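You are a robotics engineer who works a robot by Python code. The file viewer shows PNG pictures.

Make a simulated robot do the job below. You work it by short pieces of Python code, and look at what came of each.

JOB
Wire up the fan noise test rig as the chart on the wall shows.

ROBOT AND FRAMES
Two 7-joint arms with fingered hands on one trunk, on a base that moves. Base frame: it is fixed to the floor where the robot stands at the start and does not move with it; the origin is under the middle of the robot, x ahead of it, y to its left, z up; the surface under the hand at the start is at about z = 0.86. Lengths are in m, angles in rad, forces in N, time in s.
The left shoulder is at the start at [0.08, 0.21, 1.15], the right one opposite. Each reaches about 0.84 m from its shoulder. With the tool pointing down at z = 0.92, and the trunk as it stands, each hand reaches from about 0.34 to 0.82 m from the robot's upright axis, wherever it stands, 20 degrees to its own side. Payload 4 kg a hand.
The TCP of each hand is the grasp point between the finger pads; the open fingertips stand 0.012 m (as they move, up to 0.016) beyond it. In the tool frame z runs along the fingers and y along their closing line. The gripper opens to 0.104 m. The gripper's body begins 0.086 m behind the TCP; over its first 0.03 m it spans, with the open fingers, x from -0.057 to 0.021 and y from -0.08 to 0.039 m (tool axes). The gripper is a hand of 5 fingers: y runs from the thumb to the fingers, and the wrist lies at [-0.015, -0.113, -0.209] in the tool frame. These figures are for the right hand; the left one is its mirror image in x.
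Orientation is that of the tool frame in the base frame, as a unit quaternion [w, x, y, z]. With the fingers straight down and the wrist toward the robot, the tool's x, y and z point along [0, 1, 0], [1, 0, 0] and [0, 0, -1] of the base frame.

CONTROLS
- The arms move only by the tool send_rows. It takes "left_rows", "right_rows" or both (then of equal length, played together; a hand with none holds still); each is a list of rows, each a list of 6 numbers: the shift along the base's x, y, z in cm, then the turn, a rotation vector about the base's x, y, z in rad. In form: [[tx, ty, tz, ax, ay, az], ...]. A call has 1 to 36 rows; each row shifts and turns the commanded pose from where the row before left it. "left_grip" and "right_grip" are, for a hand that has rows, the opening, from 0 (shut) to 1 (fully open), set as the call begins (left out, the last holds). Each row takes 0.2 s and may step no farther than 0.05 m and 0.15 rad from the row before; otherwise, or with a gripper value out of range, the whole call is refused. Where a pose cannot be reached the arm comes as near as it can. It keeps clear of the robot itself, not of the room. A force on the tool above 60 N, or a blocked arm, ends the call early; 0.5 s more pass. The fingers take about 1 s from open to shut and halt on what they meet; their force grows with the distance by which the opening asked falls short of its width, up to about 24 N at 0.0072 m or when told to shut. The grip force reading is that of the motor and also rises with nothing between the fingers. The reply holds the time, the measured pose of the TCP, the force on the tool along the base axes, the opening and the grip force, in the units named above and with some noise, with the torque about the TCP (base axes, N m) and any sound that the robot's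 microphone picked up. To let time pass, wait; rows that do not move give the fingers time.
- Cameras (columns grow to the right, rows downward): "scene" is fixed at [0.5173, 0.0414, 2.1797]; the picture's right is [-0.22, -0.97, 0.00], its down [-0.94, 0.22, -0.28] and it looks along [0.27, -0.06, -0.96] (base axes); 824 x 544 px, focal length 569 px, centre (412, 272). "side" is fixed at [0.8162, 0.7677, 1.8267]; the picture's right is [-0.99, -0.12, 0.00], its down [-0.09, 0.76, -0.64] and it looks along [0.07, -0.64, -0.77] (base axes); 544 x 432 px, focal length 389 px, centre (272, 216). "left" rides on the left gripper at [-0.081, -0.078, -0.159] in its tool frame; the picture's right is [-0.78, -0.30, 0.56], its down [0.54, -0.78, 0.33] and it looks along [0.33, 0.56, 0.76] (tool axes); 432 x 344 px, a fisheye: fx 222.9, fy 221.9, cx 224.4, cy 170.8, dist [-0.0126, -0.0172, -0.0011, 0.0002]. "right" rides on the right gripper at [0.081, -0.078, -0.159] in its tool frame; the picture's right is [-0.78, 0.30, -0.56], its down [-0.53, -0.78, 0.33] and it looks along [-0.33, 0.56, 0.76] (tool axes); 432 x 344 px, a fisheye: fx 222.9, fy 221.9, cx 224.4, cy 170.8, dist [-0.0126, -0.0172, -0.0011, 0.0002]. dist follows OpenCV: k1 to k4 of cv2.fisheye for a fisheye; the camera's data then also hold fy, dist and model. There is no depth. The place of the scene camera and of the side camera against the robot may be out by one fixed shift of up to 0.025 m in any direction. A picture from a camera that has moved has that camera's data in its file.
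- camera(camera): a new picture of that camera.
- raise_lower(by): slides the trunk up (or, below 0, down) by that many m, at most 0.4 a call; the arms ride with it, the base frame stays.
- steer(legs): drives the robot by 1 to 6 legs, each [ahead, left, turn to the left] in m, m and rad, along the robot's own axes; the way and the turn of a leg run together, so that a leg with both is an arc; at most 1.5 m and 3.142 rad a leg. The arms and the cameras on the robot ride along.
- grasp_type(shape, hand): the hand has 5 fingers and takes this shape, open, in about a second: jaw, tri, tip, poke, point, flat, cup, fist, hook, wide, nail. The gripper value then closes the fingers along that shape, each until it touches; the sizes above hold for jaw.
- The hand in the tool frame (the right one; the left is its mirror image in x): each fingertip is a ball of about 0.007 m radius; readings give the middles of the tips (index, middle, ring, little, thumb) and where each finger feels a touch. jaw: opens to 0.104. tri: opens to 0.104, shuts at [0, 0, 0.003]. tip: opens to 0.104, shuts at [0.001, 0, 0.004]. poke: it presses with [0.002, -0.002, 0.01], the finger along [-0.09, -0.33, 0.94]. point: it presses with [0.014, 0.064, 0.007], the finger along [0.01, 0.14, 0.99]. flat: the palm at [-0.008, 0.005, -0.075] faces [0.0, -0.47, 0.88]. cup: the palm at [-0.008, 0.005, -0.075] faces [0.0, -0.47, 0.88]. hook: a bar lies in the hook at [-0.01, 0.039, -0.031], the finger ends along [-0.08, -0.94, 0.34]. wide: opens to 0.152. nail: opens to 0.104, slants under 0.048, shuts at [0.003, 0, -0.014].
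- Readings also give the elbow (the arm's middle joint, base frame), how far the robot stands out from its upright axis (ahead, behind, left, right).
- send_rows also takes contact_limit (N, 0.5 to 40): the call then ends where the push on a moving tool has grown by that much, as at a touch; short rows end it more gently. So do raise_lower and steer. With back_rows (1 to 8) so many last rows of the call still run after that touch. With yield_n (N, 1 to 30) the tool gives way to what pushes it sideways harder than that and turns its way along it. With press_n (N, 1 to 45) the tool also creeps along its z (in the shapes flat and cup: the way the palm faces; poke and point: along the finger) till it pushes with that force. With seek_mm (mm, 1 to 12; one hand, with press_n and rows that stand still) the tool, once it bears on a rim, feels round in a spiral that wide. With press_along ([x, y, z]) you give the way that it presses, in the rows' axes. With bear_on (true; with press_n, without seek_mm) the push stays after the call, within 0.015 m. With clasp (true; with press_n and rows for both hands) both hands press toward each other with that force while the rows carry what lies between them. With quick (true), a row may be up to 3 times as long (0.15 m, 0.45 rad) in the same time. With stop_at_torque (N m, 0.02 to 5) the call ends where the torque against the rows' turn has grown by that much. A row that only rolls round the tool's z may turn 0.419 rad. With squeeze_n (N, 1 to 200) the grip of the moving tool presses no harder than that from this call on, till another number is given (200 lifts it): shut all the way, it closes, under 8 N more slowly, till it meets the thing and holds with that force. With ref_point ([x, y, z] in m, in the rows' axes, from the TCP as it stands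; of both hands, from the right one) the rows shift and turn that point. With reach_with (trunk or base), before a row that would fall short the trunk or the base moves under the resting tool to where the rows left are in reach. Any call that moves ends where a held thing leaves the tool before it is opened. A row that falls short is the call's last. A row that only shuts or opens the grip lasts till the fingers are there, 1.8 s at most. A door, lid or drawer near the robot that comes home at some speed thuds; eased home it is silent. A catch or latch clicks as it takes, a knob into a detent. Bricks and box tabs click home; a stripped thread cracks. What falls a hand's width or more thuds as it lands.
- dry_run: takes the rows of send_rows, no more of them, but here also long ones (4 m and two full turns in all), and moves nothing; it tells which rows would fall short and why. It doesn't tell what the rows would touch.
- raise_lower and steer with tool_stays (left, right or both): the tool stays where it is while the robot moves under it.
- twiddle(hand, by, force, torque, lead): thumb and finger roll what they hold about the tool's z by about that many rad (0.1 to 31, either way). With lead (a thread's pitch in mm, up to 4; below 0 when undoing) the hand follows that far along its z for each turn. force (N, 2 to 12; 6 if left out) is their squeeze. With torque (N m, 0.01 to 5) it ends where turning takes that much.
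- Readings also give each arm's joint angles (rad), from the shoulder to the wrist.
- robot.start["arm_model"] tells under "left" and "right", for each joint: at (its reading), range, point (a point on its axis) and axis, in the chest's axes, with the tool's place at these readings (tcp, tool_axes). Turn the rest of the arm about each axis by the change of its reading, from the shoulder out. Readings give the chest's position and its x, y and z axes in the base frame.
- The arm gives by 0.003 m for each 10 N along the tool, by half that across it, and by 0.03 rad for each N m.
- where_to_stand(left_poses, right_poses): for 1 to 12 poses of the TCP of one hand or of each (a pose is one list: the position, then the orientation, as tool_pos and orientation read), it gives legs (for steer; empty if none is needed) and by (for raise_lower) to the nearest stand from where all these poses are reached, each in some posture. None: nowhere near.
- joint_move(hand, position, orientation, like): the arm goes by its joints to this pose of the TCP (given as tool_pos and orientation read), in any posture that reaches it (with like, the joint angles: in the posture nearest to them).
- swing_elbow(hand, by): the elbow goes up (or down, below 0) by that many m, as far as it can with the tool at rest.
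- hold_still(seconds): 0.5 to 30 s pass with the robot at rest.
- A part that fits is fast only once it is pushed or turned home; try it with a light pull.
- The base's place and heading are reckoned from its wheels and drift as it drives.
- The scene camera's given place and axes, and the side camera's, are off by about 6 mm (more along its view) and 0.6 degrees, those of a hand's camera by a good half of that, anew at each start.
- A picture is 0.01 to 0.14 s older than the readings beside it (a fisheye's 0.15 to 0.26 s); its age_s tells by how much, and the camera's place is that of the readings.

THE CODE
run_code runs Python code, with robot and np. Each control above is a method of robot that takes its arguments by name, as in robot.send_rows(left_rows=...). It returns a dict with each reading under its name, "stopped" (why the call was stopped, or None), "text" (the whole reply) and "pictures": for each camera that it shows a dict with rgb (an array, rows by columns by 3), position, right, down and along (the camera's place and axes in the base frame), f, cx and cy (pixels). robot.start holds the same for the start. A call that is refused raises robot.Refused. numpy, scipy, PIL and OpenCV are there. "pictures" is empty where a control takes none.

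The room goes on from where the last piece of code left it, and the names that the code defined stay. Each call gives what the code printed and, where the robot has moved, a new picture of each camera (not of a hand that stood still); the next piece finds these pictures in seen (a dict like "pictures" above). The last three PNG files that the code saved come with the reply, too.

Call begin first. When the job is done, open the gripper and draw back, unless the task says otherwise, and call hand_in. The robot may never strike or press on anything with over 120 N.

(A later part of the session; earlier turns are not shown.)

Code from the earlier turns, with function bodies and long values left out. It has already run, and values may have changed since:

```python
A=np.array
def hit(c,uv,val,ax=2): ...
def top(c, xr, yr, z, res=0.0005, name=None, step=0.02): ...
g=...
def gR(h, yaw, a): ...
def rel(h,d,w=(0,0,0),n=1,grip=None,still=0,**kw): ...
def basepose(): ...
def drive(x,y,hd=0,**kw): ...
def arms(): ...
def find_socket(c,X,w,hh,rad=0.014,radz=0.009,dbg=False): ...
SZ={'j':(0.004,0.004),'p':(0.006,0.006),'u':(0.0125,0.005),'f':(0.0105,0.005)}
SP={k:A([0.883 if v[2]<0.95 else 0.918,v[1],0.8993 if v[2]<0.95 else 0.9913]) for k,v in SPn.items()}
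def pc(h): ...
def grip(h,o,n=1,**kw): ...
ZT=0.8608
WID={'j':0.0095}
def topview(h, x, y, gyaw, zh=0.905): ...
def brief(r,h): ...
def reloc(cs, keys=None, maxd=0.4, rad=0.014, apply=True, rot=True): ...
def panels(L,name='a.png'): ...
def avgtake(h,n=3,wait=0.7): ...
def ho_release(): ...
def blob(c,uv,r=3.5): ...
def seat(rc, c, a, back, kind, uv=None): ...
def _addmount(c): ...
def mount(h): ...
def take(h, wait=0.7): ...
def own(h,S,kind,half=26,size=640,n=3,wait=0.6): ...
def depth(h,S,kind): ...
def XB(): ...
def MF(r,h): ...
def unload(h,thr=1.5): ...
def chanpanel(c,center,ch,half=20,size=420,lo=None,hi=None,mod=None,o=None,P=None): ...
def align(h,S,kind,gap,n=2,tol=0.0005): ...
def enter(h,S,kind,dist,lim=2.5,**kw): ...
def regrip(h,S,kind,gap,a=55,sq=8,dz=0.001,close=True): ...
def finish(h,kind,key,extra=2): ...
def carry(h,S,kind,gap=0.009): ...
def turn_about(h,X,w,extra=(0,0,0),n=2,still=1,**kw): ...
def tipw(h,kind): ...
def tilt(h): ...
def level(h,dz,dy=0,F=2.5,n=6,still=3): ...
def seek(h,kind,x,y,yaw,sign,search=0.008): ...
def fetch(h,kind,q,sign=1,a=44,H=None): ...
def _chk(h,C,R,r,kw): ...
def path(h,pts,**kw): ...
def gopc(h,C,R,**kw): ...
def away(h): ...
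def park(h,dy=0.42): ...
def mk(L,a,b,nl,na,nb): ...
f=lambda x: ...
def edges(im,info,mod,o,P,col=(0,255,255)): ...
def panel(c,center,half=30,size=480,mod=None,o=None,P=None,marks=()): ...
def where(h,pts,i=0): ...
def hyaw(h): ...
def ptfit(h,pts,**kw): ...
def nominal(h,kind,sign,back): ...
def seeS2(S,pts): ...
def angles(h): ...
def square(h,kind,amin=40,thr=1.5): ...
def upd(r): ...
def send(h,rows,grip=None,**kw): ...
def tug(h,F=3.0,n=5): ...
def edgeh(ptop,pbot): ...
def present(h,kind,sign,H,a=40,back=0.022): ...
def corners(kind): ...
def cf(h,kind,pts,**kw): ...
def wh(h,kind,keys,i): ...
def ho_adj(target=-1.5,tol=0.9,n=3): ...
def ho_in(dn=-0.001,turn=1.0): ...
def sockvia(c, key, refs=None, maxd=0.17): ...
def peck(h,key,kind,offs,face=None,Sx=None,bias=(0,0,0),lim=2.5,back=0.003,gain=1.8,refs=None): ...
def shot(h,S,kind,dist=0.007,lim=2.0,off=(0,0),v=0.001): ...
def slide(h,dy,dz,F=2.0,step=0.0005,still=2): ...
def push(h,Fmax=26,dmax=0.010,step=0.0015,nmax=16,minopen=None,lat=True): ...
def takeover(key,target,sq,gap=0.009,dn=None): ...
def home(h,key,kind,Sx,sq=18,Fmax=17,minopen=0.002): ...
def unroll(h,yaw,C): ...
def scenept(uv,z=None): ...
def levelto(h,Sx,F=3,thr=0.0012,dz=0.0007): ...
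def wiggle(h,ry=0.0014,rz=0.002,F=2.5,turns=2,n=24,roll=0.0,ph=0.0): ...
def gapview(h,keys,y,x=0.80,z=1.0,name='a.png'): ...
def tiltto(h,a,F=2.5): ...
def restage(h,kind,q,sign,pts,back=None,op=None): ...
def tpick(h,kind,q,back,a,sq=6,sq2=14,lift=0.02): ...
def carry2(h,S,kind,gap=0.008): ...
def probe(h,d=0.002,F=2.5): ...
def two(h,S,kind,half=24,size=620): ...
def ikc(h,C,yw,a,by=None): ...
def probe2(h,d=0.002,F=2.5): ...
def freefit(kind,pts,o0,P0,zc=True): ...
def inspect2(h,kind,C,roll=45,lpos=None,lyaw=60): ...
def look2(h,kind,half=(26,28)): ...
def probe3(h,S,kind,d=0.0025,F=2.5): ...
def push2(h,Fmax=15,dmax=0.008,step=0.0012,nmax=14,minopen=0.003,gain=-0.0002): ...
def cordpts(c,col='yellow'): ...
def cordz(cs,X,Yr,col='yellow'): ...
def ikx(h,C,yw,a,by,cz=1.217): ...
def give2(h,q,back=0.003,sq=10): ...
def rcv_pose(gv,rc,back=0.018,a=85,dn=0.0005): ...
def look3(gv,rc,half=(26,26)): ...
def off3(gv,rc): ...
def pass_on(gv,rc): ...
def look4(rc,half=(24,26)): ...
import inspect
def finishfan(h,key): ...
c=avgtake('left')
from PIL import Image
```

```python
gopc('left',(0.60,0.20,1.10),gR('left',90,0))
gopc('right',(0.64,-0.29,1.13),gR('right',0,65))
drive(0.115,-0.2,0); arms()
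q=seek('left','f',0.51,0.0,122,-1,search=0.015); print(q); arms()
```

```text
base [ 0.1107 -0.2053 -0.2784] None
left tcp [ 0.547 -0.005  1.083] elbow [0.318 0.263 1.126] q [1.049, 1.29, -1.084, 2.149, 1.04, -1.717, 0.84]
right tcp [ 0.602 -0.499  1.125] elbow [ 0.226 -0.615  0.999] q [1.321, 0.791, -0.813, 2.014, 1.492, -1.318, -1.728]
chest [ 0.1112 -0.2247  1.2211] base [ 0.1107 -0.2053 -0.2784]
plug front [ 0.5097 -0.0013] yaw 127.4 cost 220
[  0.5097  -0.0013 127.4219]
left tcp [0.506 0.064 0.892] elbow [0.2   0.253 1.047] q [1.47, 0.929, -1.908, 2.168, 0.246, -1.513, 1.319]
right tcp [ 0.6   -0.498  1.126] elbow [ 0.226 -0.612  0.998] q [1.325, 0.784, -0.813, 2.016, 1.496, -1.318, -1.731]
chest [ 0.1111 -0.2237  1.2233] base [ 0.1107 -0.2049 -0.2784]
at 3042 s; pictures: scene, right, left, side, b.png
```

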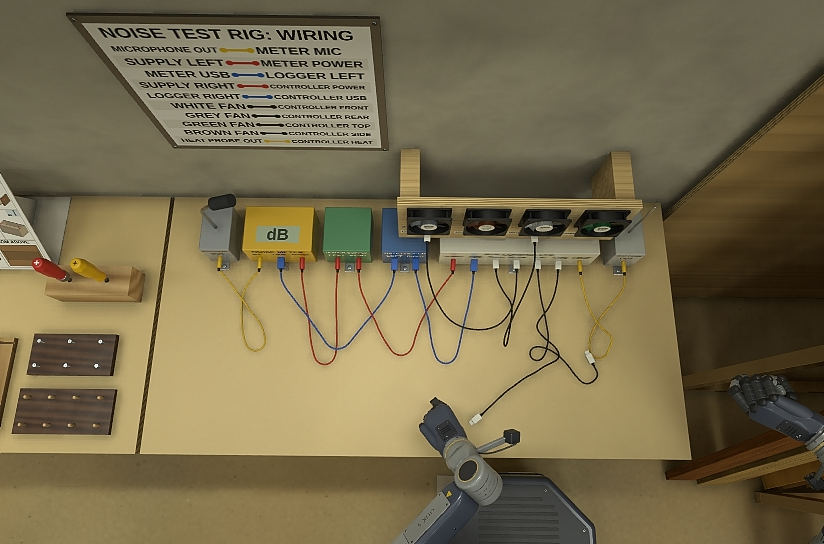

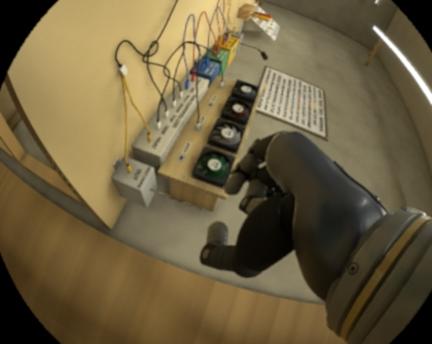

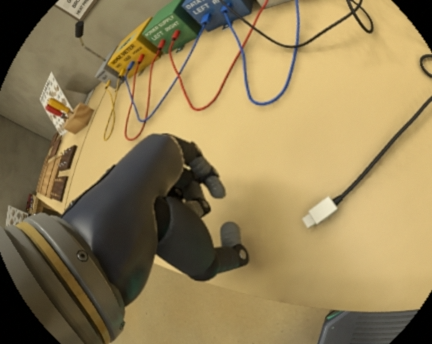

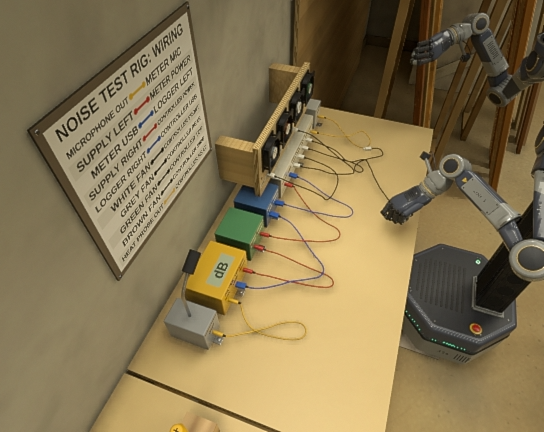

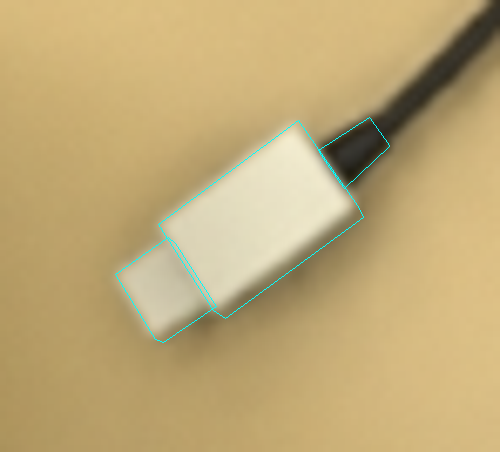

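```python
give2('left',q)
r=path('left',[((0.53,-0.02,0.95),gR('left',112,0)),((0.60,-0.08,1.02),gR('left',75,0)),((0.66,-0.16,1.04),gR('left',45,0))],step=0.015); brief(r,'left'); arms()
```

```text
tipz 0.8672 0.8692 open 0.0239 gf 0.0 F [ 0.6 -0.4  3.7] touch i[-6.5 15.2 -7.4]
  tipz 0.8684 0.8693 open 0.0114 gf 5.1 F [1.5 0.3 3.4] touch i[ -4.    9.4 -10.2] t[ -1.8  -8.4 -13.9]
axis from pinch [ 4.8  1.  -3.3]
  tipz 0.8858 0.8868 open 0.0106 gf 5.3 F [-0.2 -0.1  0. ] touch i[ -1.8   5.7 -12.9] t[ -2.3  -8.3 -15.3]
  tipz 0.8844 0.8857 open 0.0101 gf 9.7 F [-0.2 -0.4 -0.1] touch i[ -2.3   6.2 -10.6] t[ -1.4  -8.7 -12.1]
  tipz 1.0397 1.0409 open 0.0100 gf 9.8 F [0.4 0.6 0.2] touch i[ -2.1   5.8 -11.3] t[ -1.2  -8.3 -12. ]
left tcp [ 0.659 -0.158  1.026] elbow [0.418 0.169 1.112] q [0.564, 1.227, -1.147, 1.548, 1.169, -1.304, 0.045]
right tcp [ 0.602 -0.497  1.124] elbow [ 0.228 -0.612  0.998] q [1.323, 0.787, -0.812, 2.016, 1.496, -1.318, -1.726]
chest [ 0.1129 -0.2235  1.2231] base [ 0.1107 -0.2049 -0.2784]
at 3059 s; pictures: scene, left, side
```

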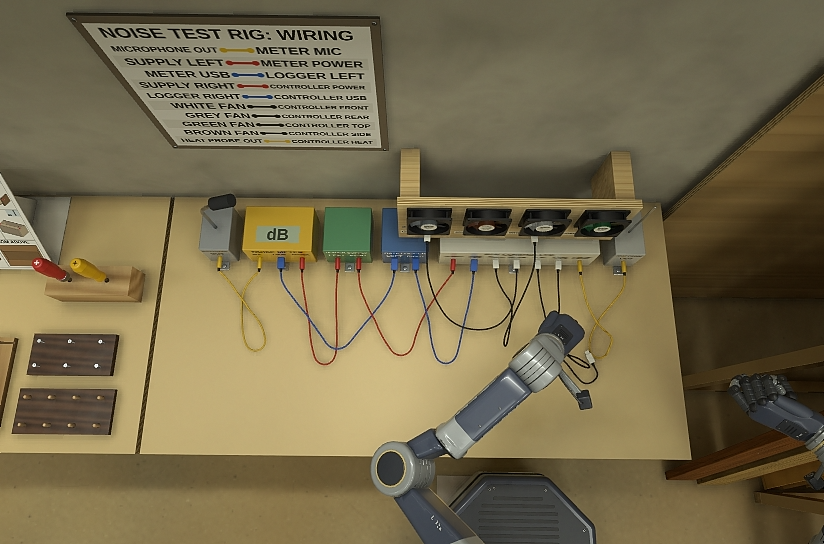

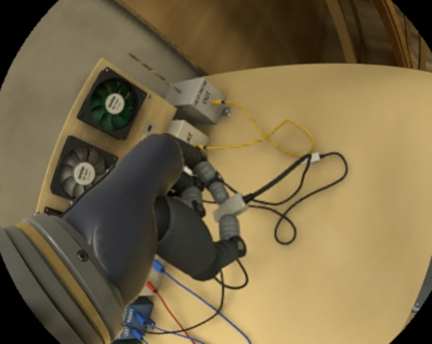

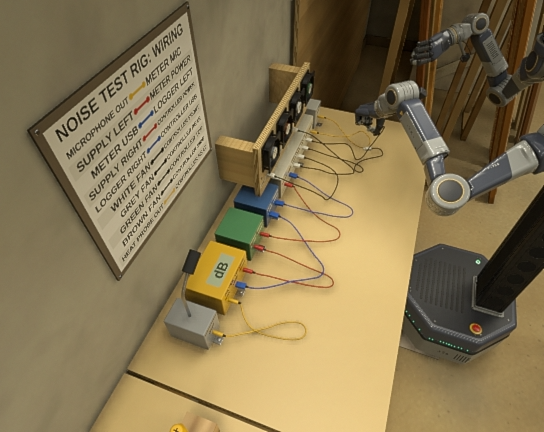

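```python
r=path('left',[((0.68,-0.25,1.045),gR('left',15,0))],step=0.015); brief(r,'left')
drive(0.162,0.07,0); brief(g.st,'left'); arms()
```

```text
tipz 1.0432 1.0445 open 0.0092 gf 10.0 F [-0.   0.9  0. ] touch i[ -1.4   6.6 -11. ] t[ -3.6  -7.9 -12.4]
base [0.1642 0.0681 0.0654] None
  tipz 1.0440 1.0453 open 0.0092 gf 9.8 F [0.5 0.  0.1] touch i[ -1.3   6.6 -11.5] t[ -2.8  -8.7 -12.9]
left tcp [0.731 0.023 1.031] elbow [0.524 0.338 1.145] q [0.152, 1.342, -1.077, 1.035, 1.433, -1.307, -0.538]
right tcp [ 0.651 -0.225  1.126] elbow [ 0.273 -0.344  0.998] q [1.342, 0.784, -0.791, 1.93, 1.55, -1.339, -1.812]
chest [0.1565 0.0772 1.2208] base [0.1642 0.0681 0.0654]
at 3063 s; pictures: scene, right, left, side
```

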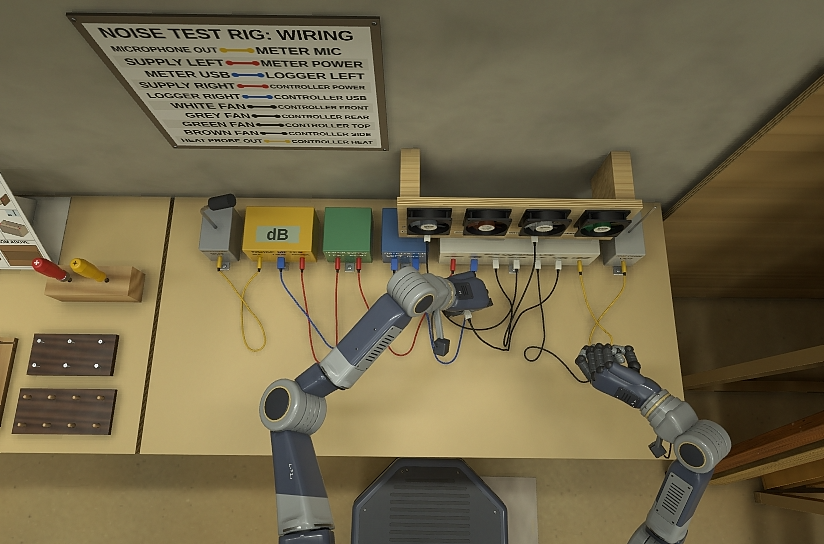

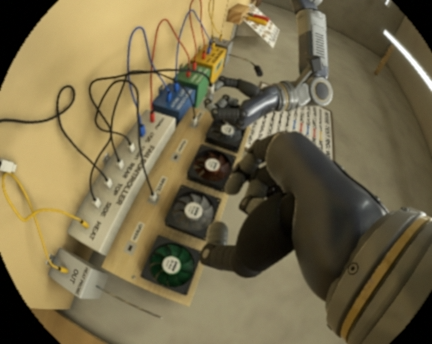

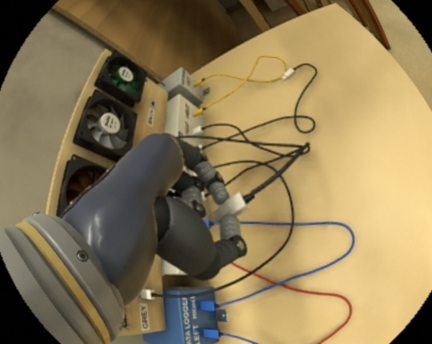

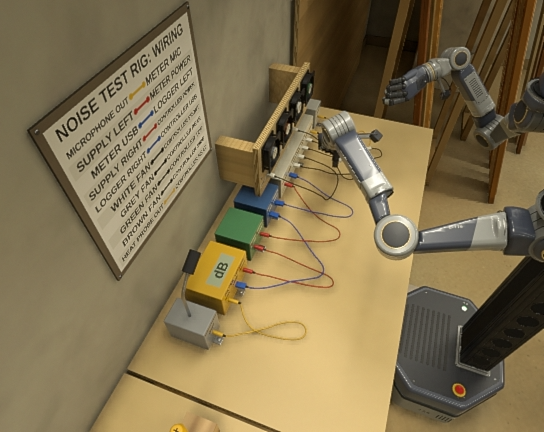

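```python
c1=take('right')
H=A([0.755,0.0,1.03])
r=path('left',[(H,gR('left',10,0))],step=0.015); brief(r,'left')
C,RR,P=rcv_pose('left','right')
gopc('right',(0.66,-0.12,1.11),gR('right',5,78)); c2=take('right')
gopc('right',C+P@A([-0.085,0,0.045]),RR); grip('right',(WID['f']+0.011)/0.104,3); c3=take('right')
print(reloc([c1,c2,c3]))
C,RR,P=rcv_pose('left','right')
gopc('right',C+P@A([-0.04,0,0.02]),RR)
look3('left','right'); arms()
```

```text
tipz 1.0290 1.0303 open 0.0092 gf 10.6 F [-0.1  0.6  0.2] touch i[ -1.5   5.2 -11.1] t[ -2.8  -8.1 -13. ]
low elbow [ 0.2745 -0.2819  0.9521]
low elbow [ 0.2561 -0.209   0.9238]
numpy/_core/fromnumeric.py:3860: RuntimeWarning: Mean of empty slice.
  return _methods._mean(a, axis=axis, dtype=dtype,
numpy/_core/_methods.py:144: RuntimeWarning: invalid value encountered in scalar divide
  ret = ret.dtype.type(ret / rcount)
Traceback (most recent call last):
  File "code338", line 7, in <module>
    print(reloc([c1,c2,c3]))
          ~~~~~^^^^^^^^^^^^
ValueError: need at least one array to concatenate
at 3070 s; pictures: scene, right, left, side
```

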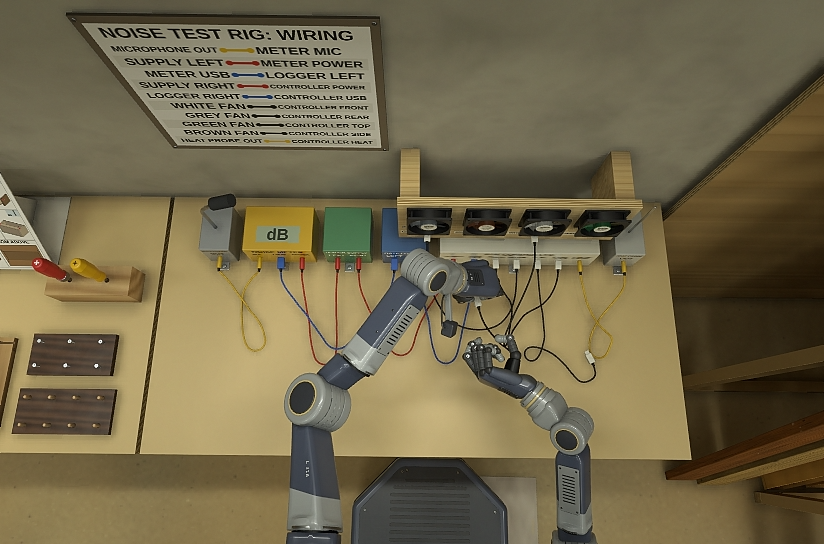

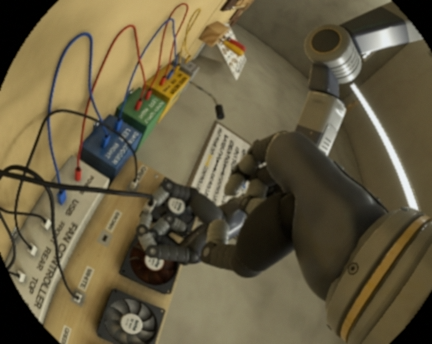

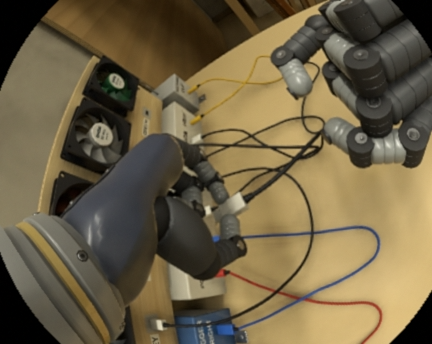

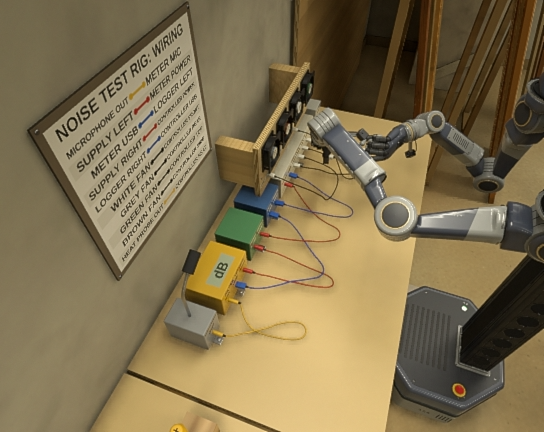

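```python
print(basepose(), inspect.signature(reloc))
panels([panel(c1,SP['GREEN'],30,400,marks=[SP['GREEN']]),panel(c2,SP['BROWN'],30,400,marks=[SP['BROWN']]),panel(c3,SP['BROWN'],30,400,marks=[SP['BROWN']])])
```

```text
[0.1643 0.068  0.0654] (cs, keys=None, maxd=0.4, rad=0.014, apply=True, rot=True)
at 3070 s; pictures: a.png
```

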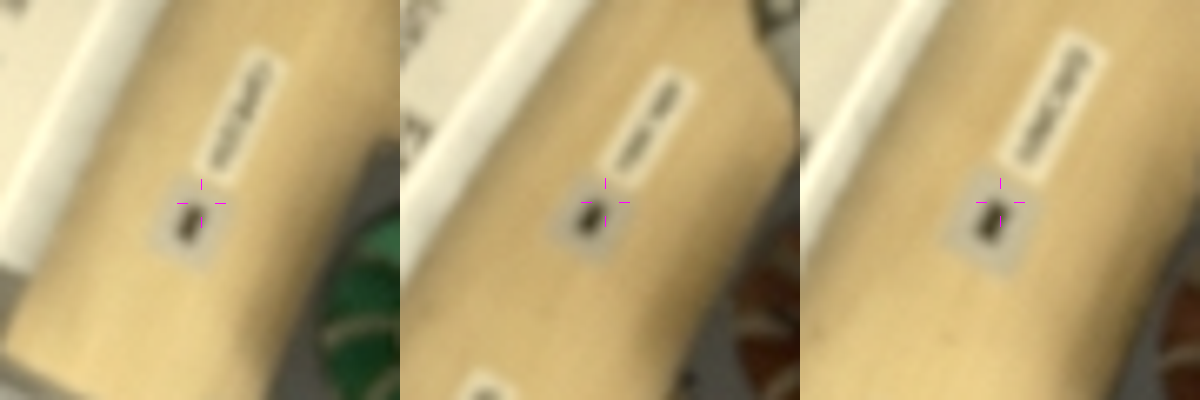

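```python
print(reloc([c1,c2,c3],keys=['GREEN','BROWN'],maxd=0.55,rot=False,apply=False))
C,RR,P=rcv_pose('left','right')
gopc('right',C+P@A([-0.04,0,0.02]),RR)
look3('left','right'); arms()
print(find_socket(g.c2[0],SP['BROWN'],*SZ['f'],rad=0.014,radz=0.006))
```

```text
reloc n=5 shift mm [ 0.2 -6.8 -0.8] turn deg -0.00 rms px 0.31 ['BROWN', 'GREEN']
[ 0.0002 -0.0068 -0.0008 -0.    ]
low elbow [ 0.2828 -0.2376  0.9392]
0 {'blob': (381, 273), 'r+b': (361, 182), 'r-b': (297, 325), 'r-t': (387, 373), 'f+b': (275, 249), 'f-b': (215, 381), 'n+b': (257, 296), 'n-b': (213, 393)}
1 {'blob': (1115, 205), 'r+t': (1099, 289), 'r-t': (1033, 118), 'r+b': (1159, 313), 'f+t': (837, 440), 'f-t': (783, 272), 'n+t': (755, 474), 'n-t': (717, 349)}
left tcp [ 0.762 -0.002  1.015] elbow [0.54  0.291 1.152] q [-0.005, 1.379, -1.04, 0.73, 1.482, -1.297, -0.775]
right tcp [ 0.719 -0.007  1.047] elbow [ 0.283 -0.238  0.939] q [0.977, 0.368, -1.119, 1.836, 1.3, -0.719, -2.351]
chest [0.157  0.0784 1.221 ] base [0.1643 0.068  0.0654]
(array([ 0.918 , -0.0182,  0.9908]), np.float64(0.4916491003586071))
at 3072 s; pictures: scene, right, side, a.png
```

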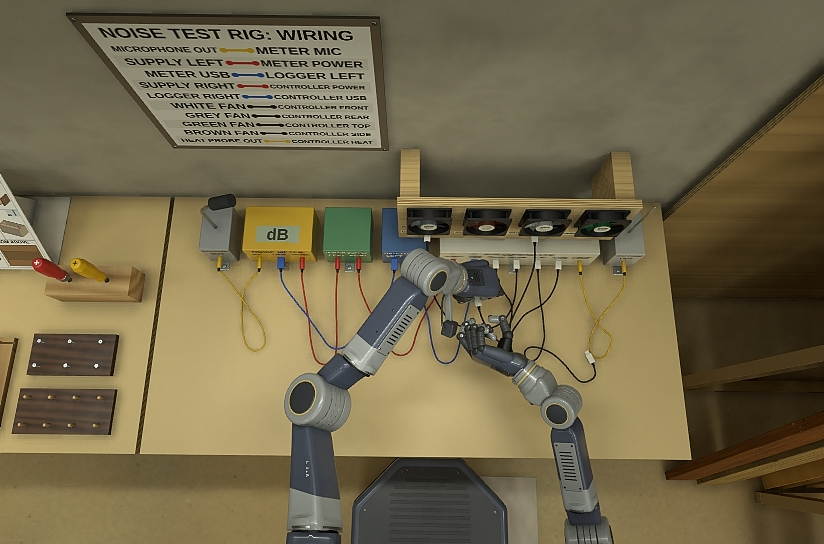

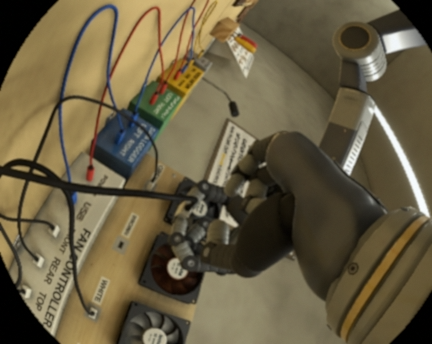

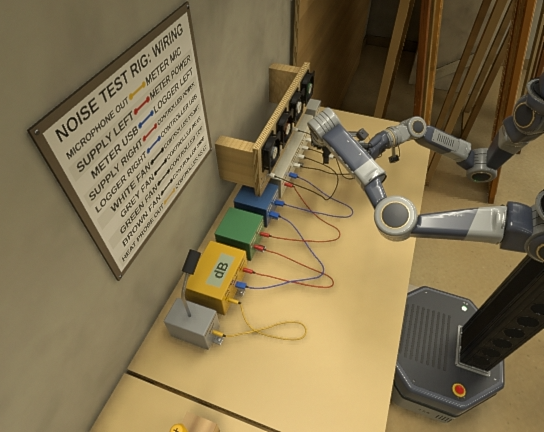

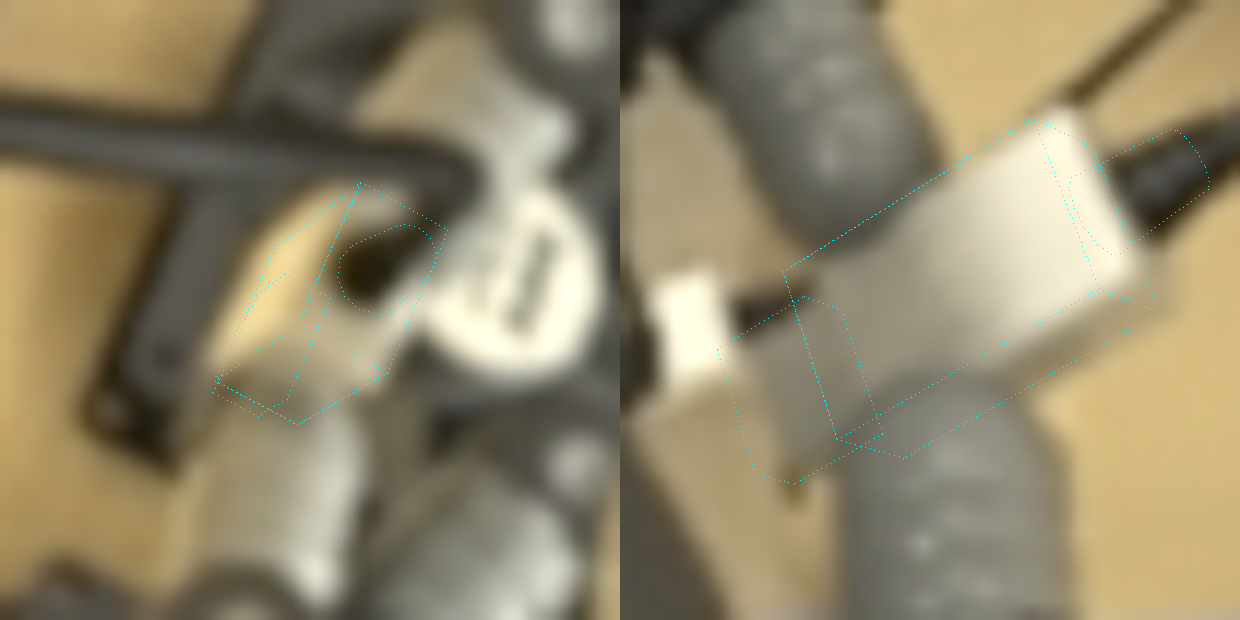

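```python
SB=A([0.918,-0.0182,0.9908])
cf('left','f',[('blob',(372,268)),('r+b',(350,178)),('f-b',(215,368)),('r-t',(1066,100)),('r+t',(1142,270)),('r+b',(1188,300)),('blob',(1140,205)),('n-t',(752,340)),('n+t',(790,468))],sp=(.003,.002,.002),sa=(8,6),sr=2)
print(angles('left'))
C,RR,P=rcv_pose('left','right',back=0.0185,a=84)
gopc('right',C+P@A([-0.016,0,0.005]),RR); print(off3('left','right'))
look3('left','right'); arms()
```

```text
pt fit shift [-1.9  0.  -1.1] pitch,yaw,roll [-0.9  1.3 -0.3] res px [-0.  -0.5  0.2 -0.6 -0.3  0.2 -0.2  0.4 -0.6  0.2  0.3 -0.2  0.5 -1.2 -0.5  0.3 -0.2 -0.1]
[ 1.4 11.  -0.3]
low elbow [ 0.3014 -0.2485  0.9457]
[-33.6   3.6   4.2]
0 {'blob': (399, 272), 'r+b': (373, 173), 'r-b': (311, 332), 'r-t': (408, 382), 'f+b': (254, 245), 'f-b': (195, 391), 'n+b': (226, 295), 'n-b': (183, 402)}
1 {'blob': (1111, 202), 'r+t': (1099, 285), 'r-t': (1028, 117), 'r+b': (1156, 310), 'f+t': (836, 442), 'f-t': (777, 276), 'n+t': (752, 479), 'n-t': (710, 355)}
left tcp [ 0.762 -0.002  1.015] elbow [0.54  0.291 1.152] q [-0.005, 1.379, -1.04, 0.731, 1.482, -1.297, -0.775]
right tcp [ 0.743 -0.002  1.03 ] elbow [ 0.301 -0.248  0.946] q [0.899, 0.429, -1.093, 1.714, 1.403, -0.667, -2.45]
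chest [0.1571 0.0785 1.221 ] base [0.1643 0.068  0.0654]
at 3074 s; pictures: scene, right, side, a.png
```

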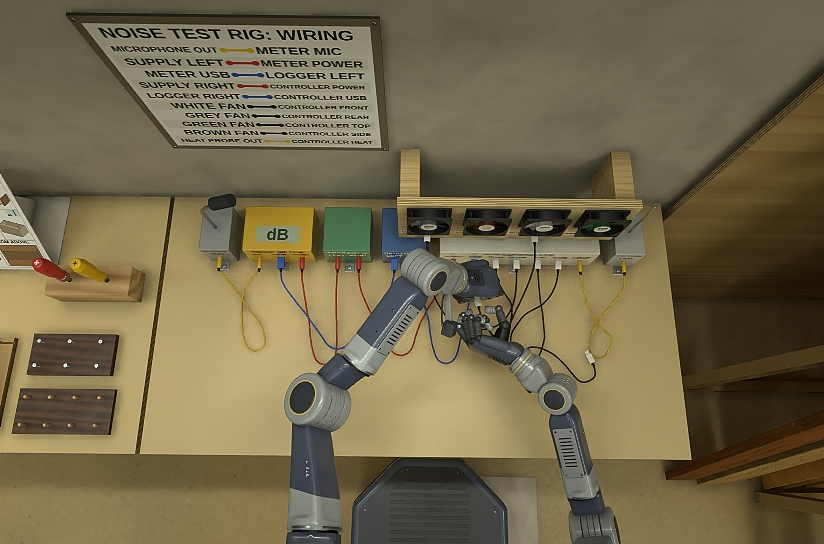

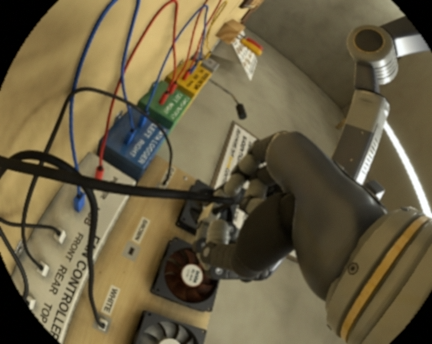

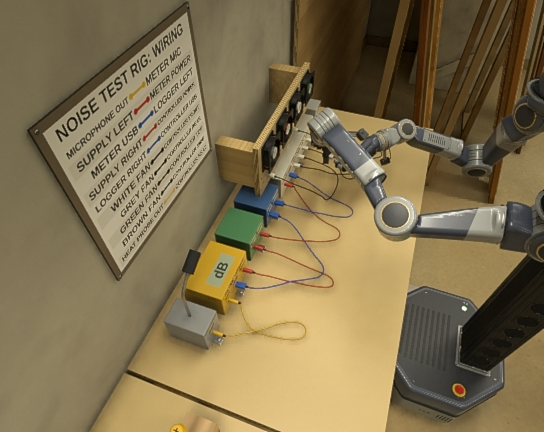

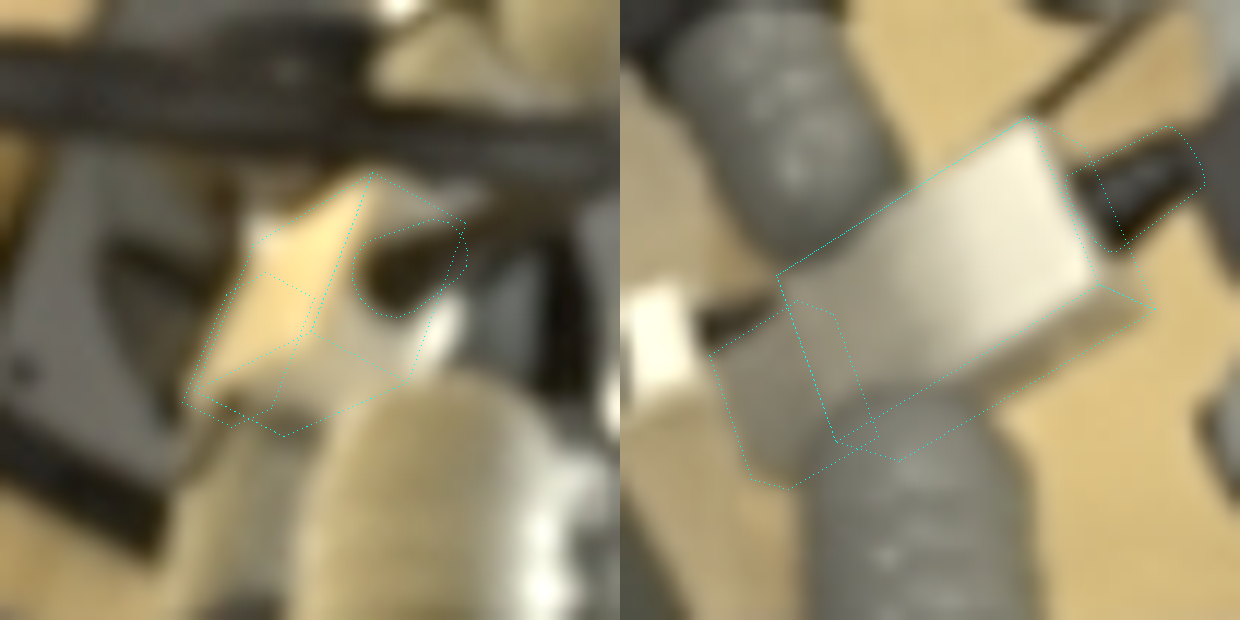

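```python
d=C+P@A([-0.0015,-0.0005,0.001])-pc('right')
r=rel('right',d,n=10,still=1,contact_limit=2.5); print(r['stopped'],off3('left','right')); brief(r,'right'); brief(r,'left')
look3('left','right')
```

```text
None [-21.6   2.1   2.2]
  tipz 1.0275 1.0277 open 0.0234 gf 0.0 F [-0.6 -0.7  0.7] touch -
  tipz 1.0286 1.0299 open 0.0092 gf 10.4 F [-0.3  0.  -0.2] touch i[ -2.4   6.5 -11.2] t[ -3.7  -8.3 -12.9]
0 {'blob': (419, 265), 'r+b': (390, 161), 'r-b': (328, 328), 'r-t': (428, 381), 'f+b': (256, 242), 'f-b': (196, 394), 'n+b': (225, 295), 'n-b': (181, 407)}
1 {'blob': (1111, 202), 'r+t': (1099, 285), 'r-t': (1028, 117), 'r+b': (1156, 310), 'f+t': (836, 442), 'f-t': (777, 276), 'n+t': (752, 479), 'n-t': (710, 355)}
at 3078 s; pictures: scene, right, side, a.png
```

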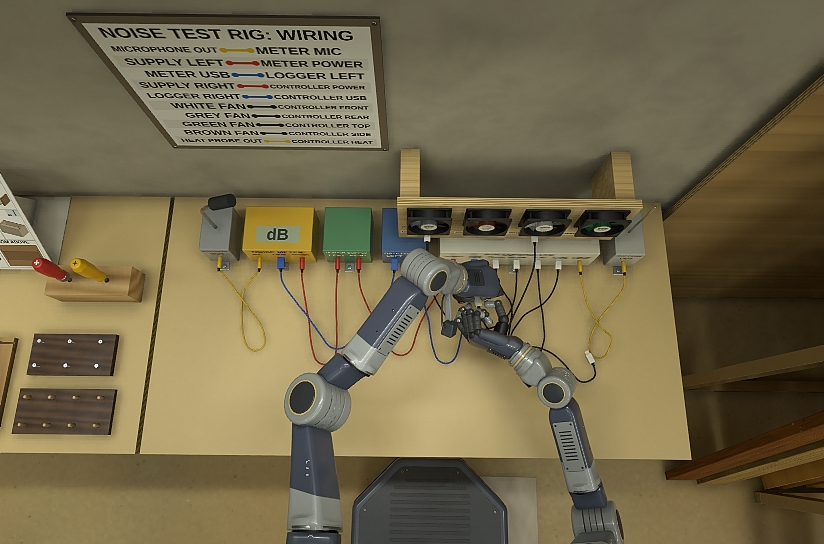

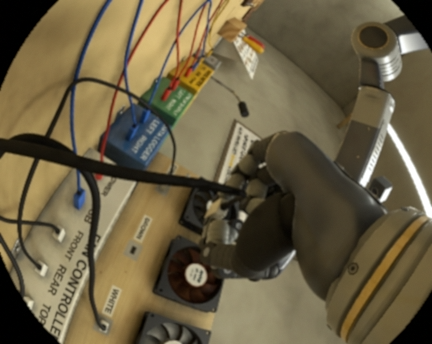

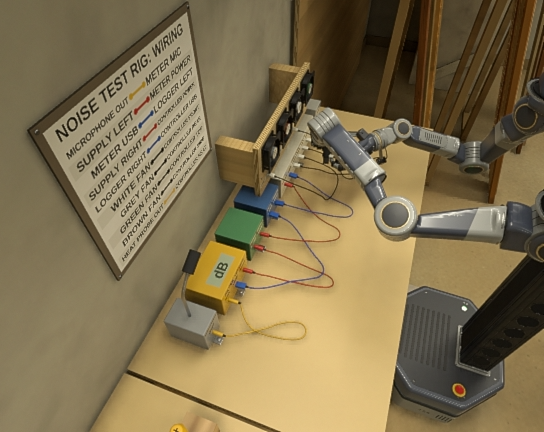

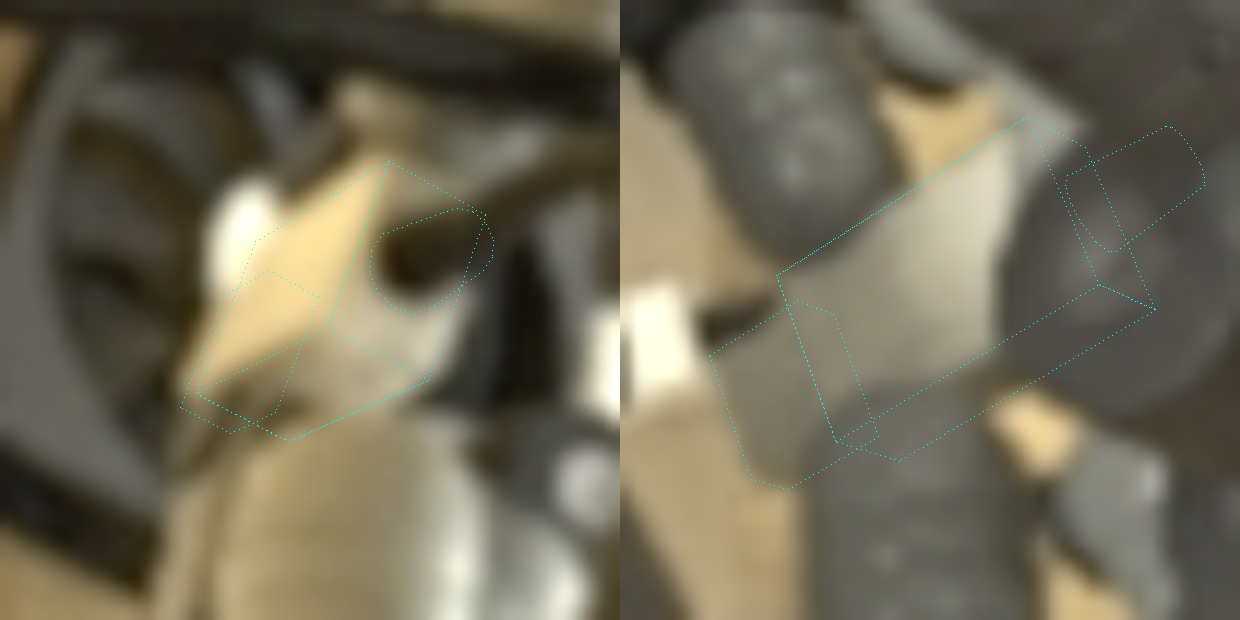

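```python
r=rel('right',P@A([0.0015,-0.0005,-0.001]),n=3,still=2,contact_limit=2.5); print(r['stopped'],off3('left','right')); brief(r,'right')
r=grip('right',0,5,squeeze_n=10); brief(r,'right'); brief(r,'left')
r=grip('right',0,3,squeeze_n=14); brief(r,'right'); brief(r,'left'); print(off3('left','right'))
look3('left','right')
```

```text
None [-20.6   0.1   3.2]
  tipz 1.0286 1.0288 open 0.0234 gf 0.2 F [ 0.3 -1.  -0.3] touch -
  tipz 1.0260 1.0280 open 0.0083 gf 10.1 F [-0.3  0.4  0.1] touch i[  2.    6.  -10.8] t[  1.6  -8.3 -14.2]
  tipz 1.0284 1.0297 open 0.0091 gf 9.9 F [-0.3 -1.  -0.8] touch i[ -2.1   6.4 -11.2] t[ -3.   -7.9 -13.9]
  tipz 1.0227 1.0281 open 0.0078 gf 13.8 F [-0.1  1.6  1.5] touch i[10.   4.8 -9.6] t[  4.5  -7.8 -14.5]
  tipz 1.0282 1.0287 open 0.0094 gf 9.8 F [-0.3 -2.2 -1.1] touch i[ 0.7  6.2 -9.7] t[ -3.4  -8.7 -12.7]
[-20.4   1.    3.9]
0 {'blob': (415, 267), 'r+b': (384, 164), 'r-b': (323, 330), 'r-t': (424, 384), 'f+b': (251, 248), 'f-b': (191, 400), 'n+b': (219, 303), 'n-b': (176, 415)}
1 {'blob': (1111, 202), 'r+t': (1099, 285), 'r-t': (1028, 117), 'r+b': (1156, 310), 'f+t': (836, 442), 'f-t': (777, 276), 'n+t': (752, 479), 'n-t': (710, 355)}
at 3083 s; pictures: scene, right, side, a.png
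```

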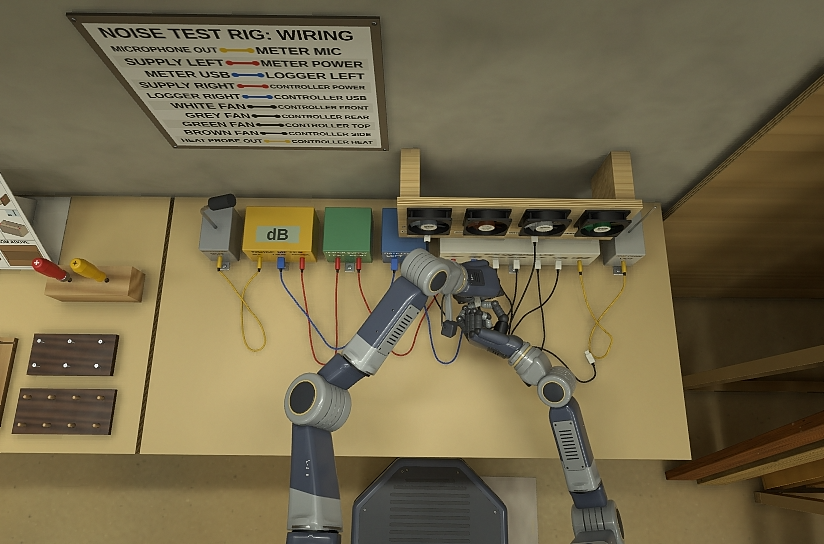

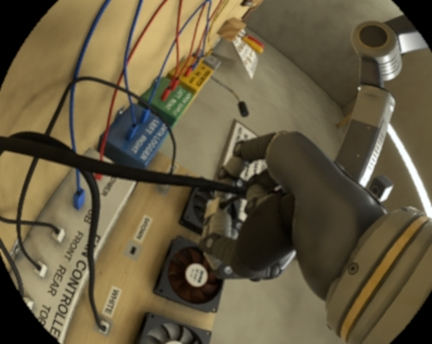

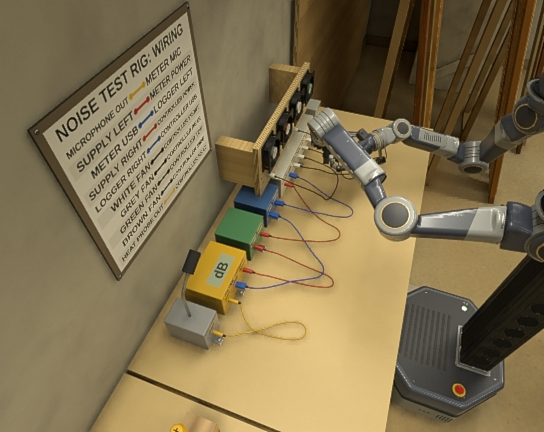

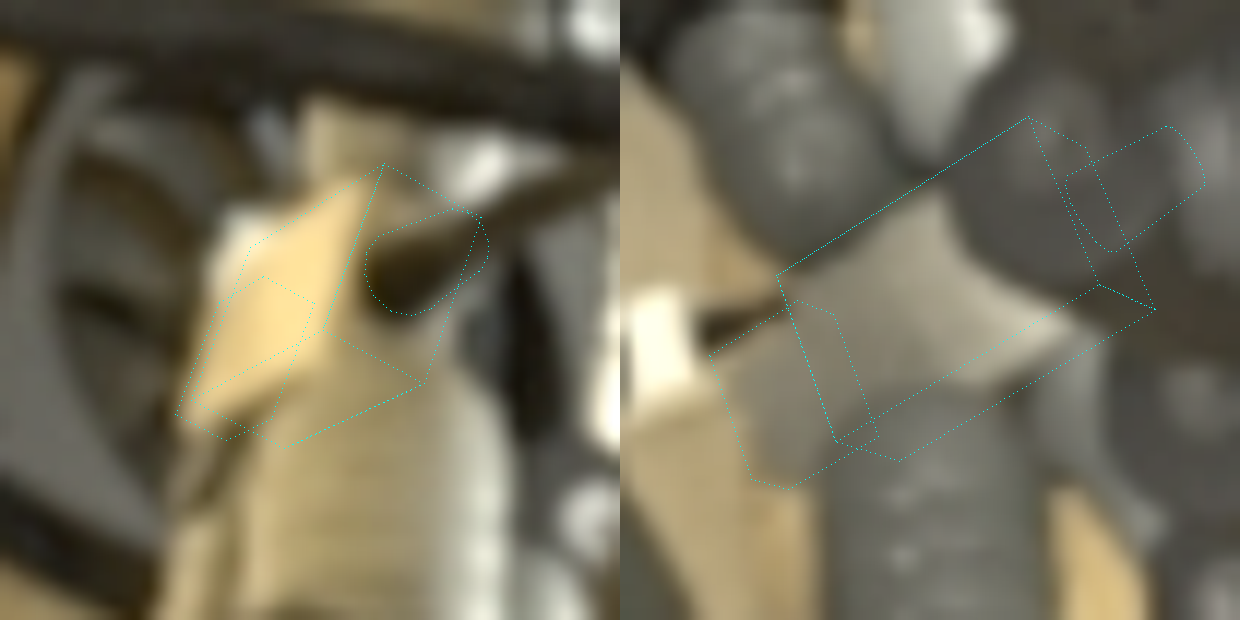

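```python
r=grip('right',(WID['f']+0.011)/0.104,4); brief(r,'right'); brief(r,'left')
r=rel('right',P@A([0.0,0.0008,-0.002]),n=3,still=2,contact_limit=2.5); print(r['stopped'],off3('left','right')); brief(r,'right')
look3('left','right')
```

```text
tipz 1.0284 1.0266 open 0.0242 gf 0.0 F [ 0.  -0.4  0. ] touch -
  tipz 1.0285 1.0290 open 0.0088 gf 9.9 F [-0.4  0.9 -1. ] touch i[ 0.2  6.1 -7.7] t[-0.5 -8.7 -8.2]
None [-19.2   3.2   0.7]
  tipz 1.0259 1.0241 open 0.0242 gf 0.0 F [ 0.4 -0.1  1.4] touch -
0 {'blob': (416, 263), 'r+b': (385, 158), 'r-b': (324, 327), 'r-t': (425, 380), 'f+b': (247, 238), 'f-b': (187, 392), 'n+b': (215, 292), 'n-b': (171, 405)}
1 {'blob': (1111, 202), 'r+t': (1099, 285), 'r-t': (1028, 117), 'r+b': (1156, 310), 'f+t': (836, 442), 'f-t': (777, 276), 'n+t': (752, 479), 'n-t': (710, 355)}
at 3086 s; pictures: scene, right, side, a.png
```

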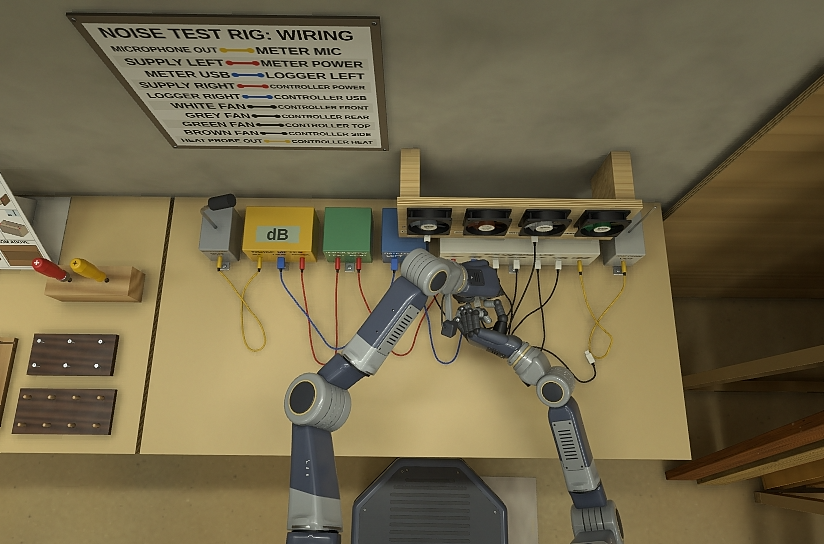

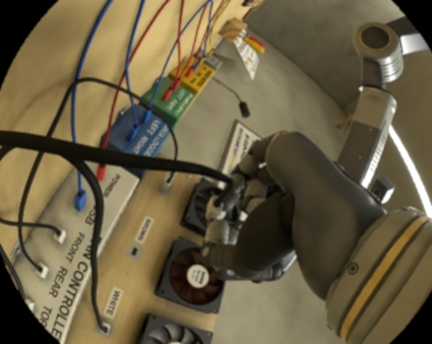

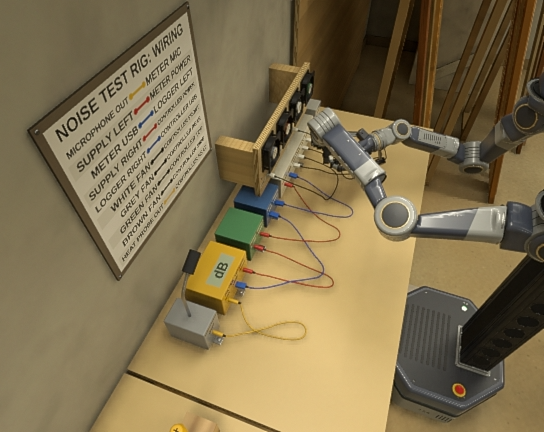

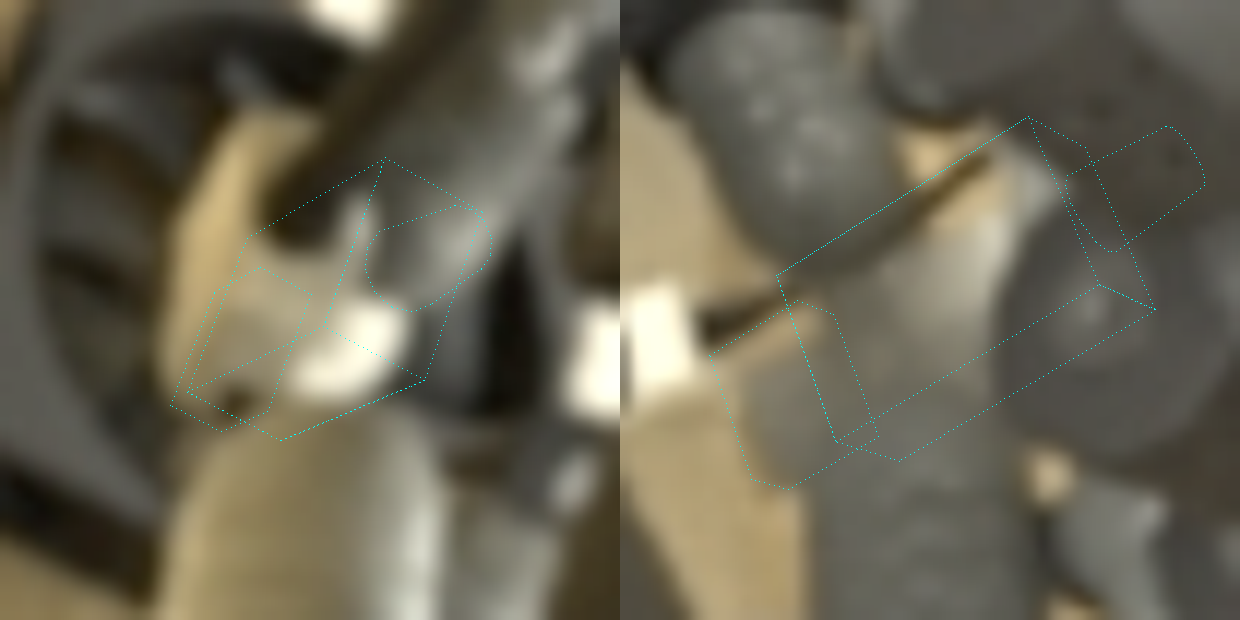

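```python
r=rel('right',P@A([-0.016,0.0,0.002]),n=6,still=1); brief(r,'right'); brief(r,'left')
look3('left','right')
```

```text
tipz 1.0266 1.0248 open 0.0242 gf 0.0 F [0.  0.2 0.3] touch -
  tipz 1.0285 1.0290 open 0.0088 gf 10.1 F [-0.2 -0.5 -0.4] touch i[ 0.5  6.  -8.3] t[-1.3 -9.  -7.7]
0 {'blob': (402, 275), 'r+b': (375, 177), 'r-b': (314, 334), 'r-t': (410, 384), 'f+b': (255, 249), 'f-b': (197, 393), 'n+b': (227, 299), 'n-b': (184, 405)}
1 {'blob': (1111, 202), 'r+t': (1099, 285), 'r-t': (1028, 117), 'r+b': (1156, 310), 'f+t': (836, 442), 'f-t': (777, 276), 'n+t': (752, 479), 'n-t': (710, 355)}
at 3089 s; pictures: scene, right, side, a.png
```

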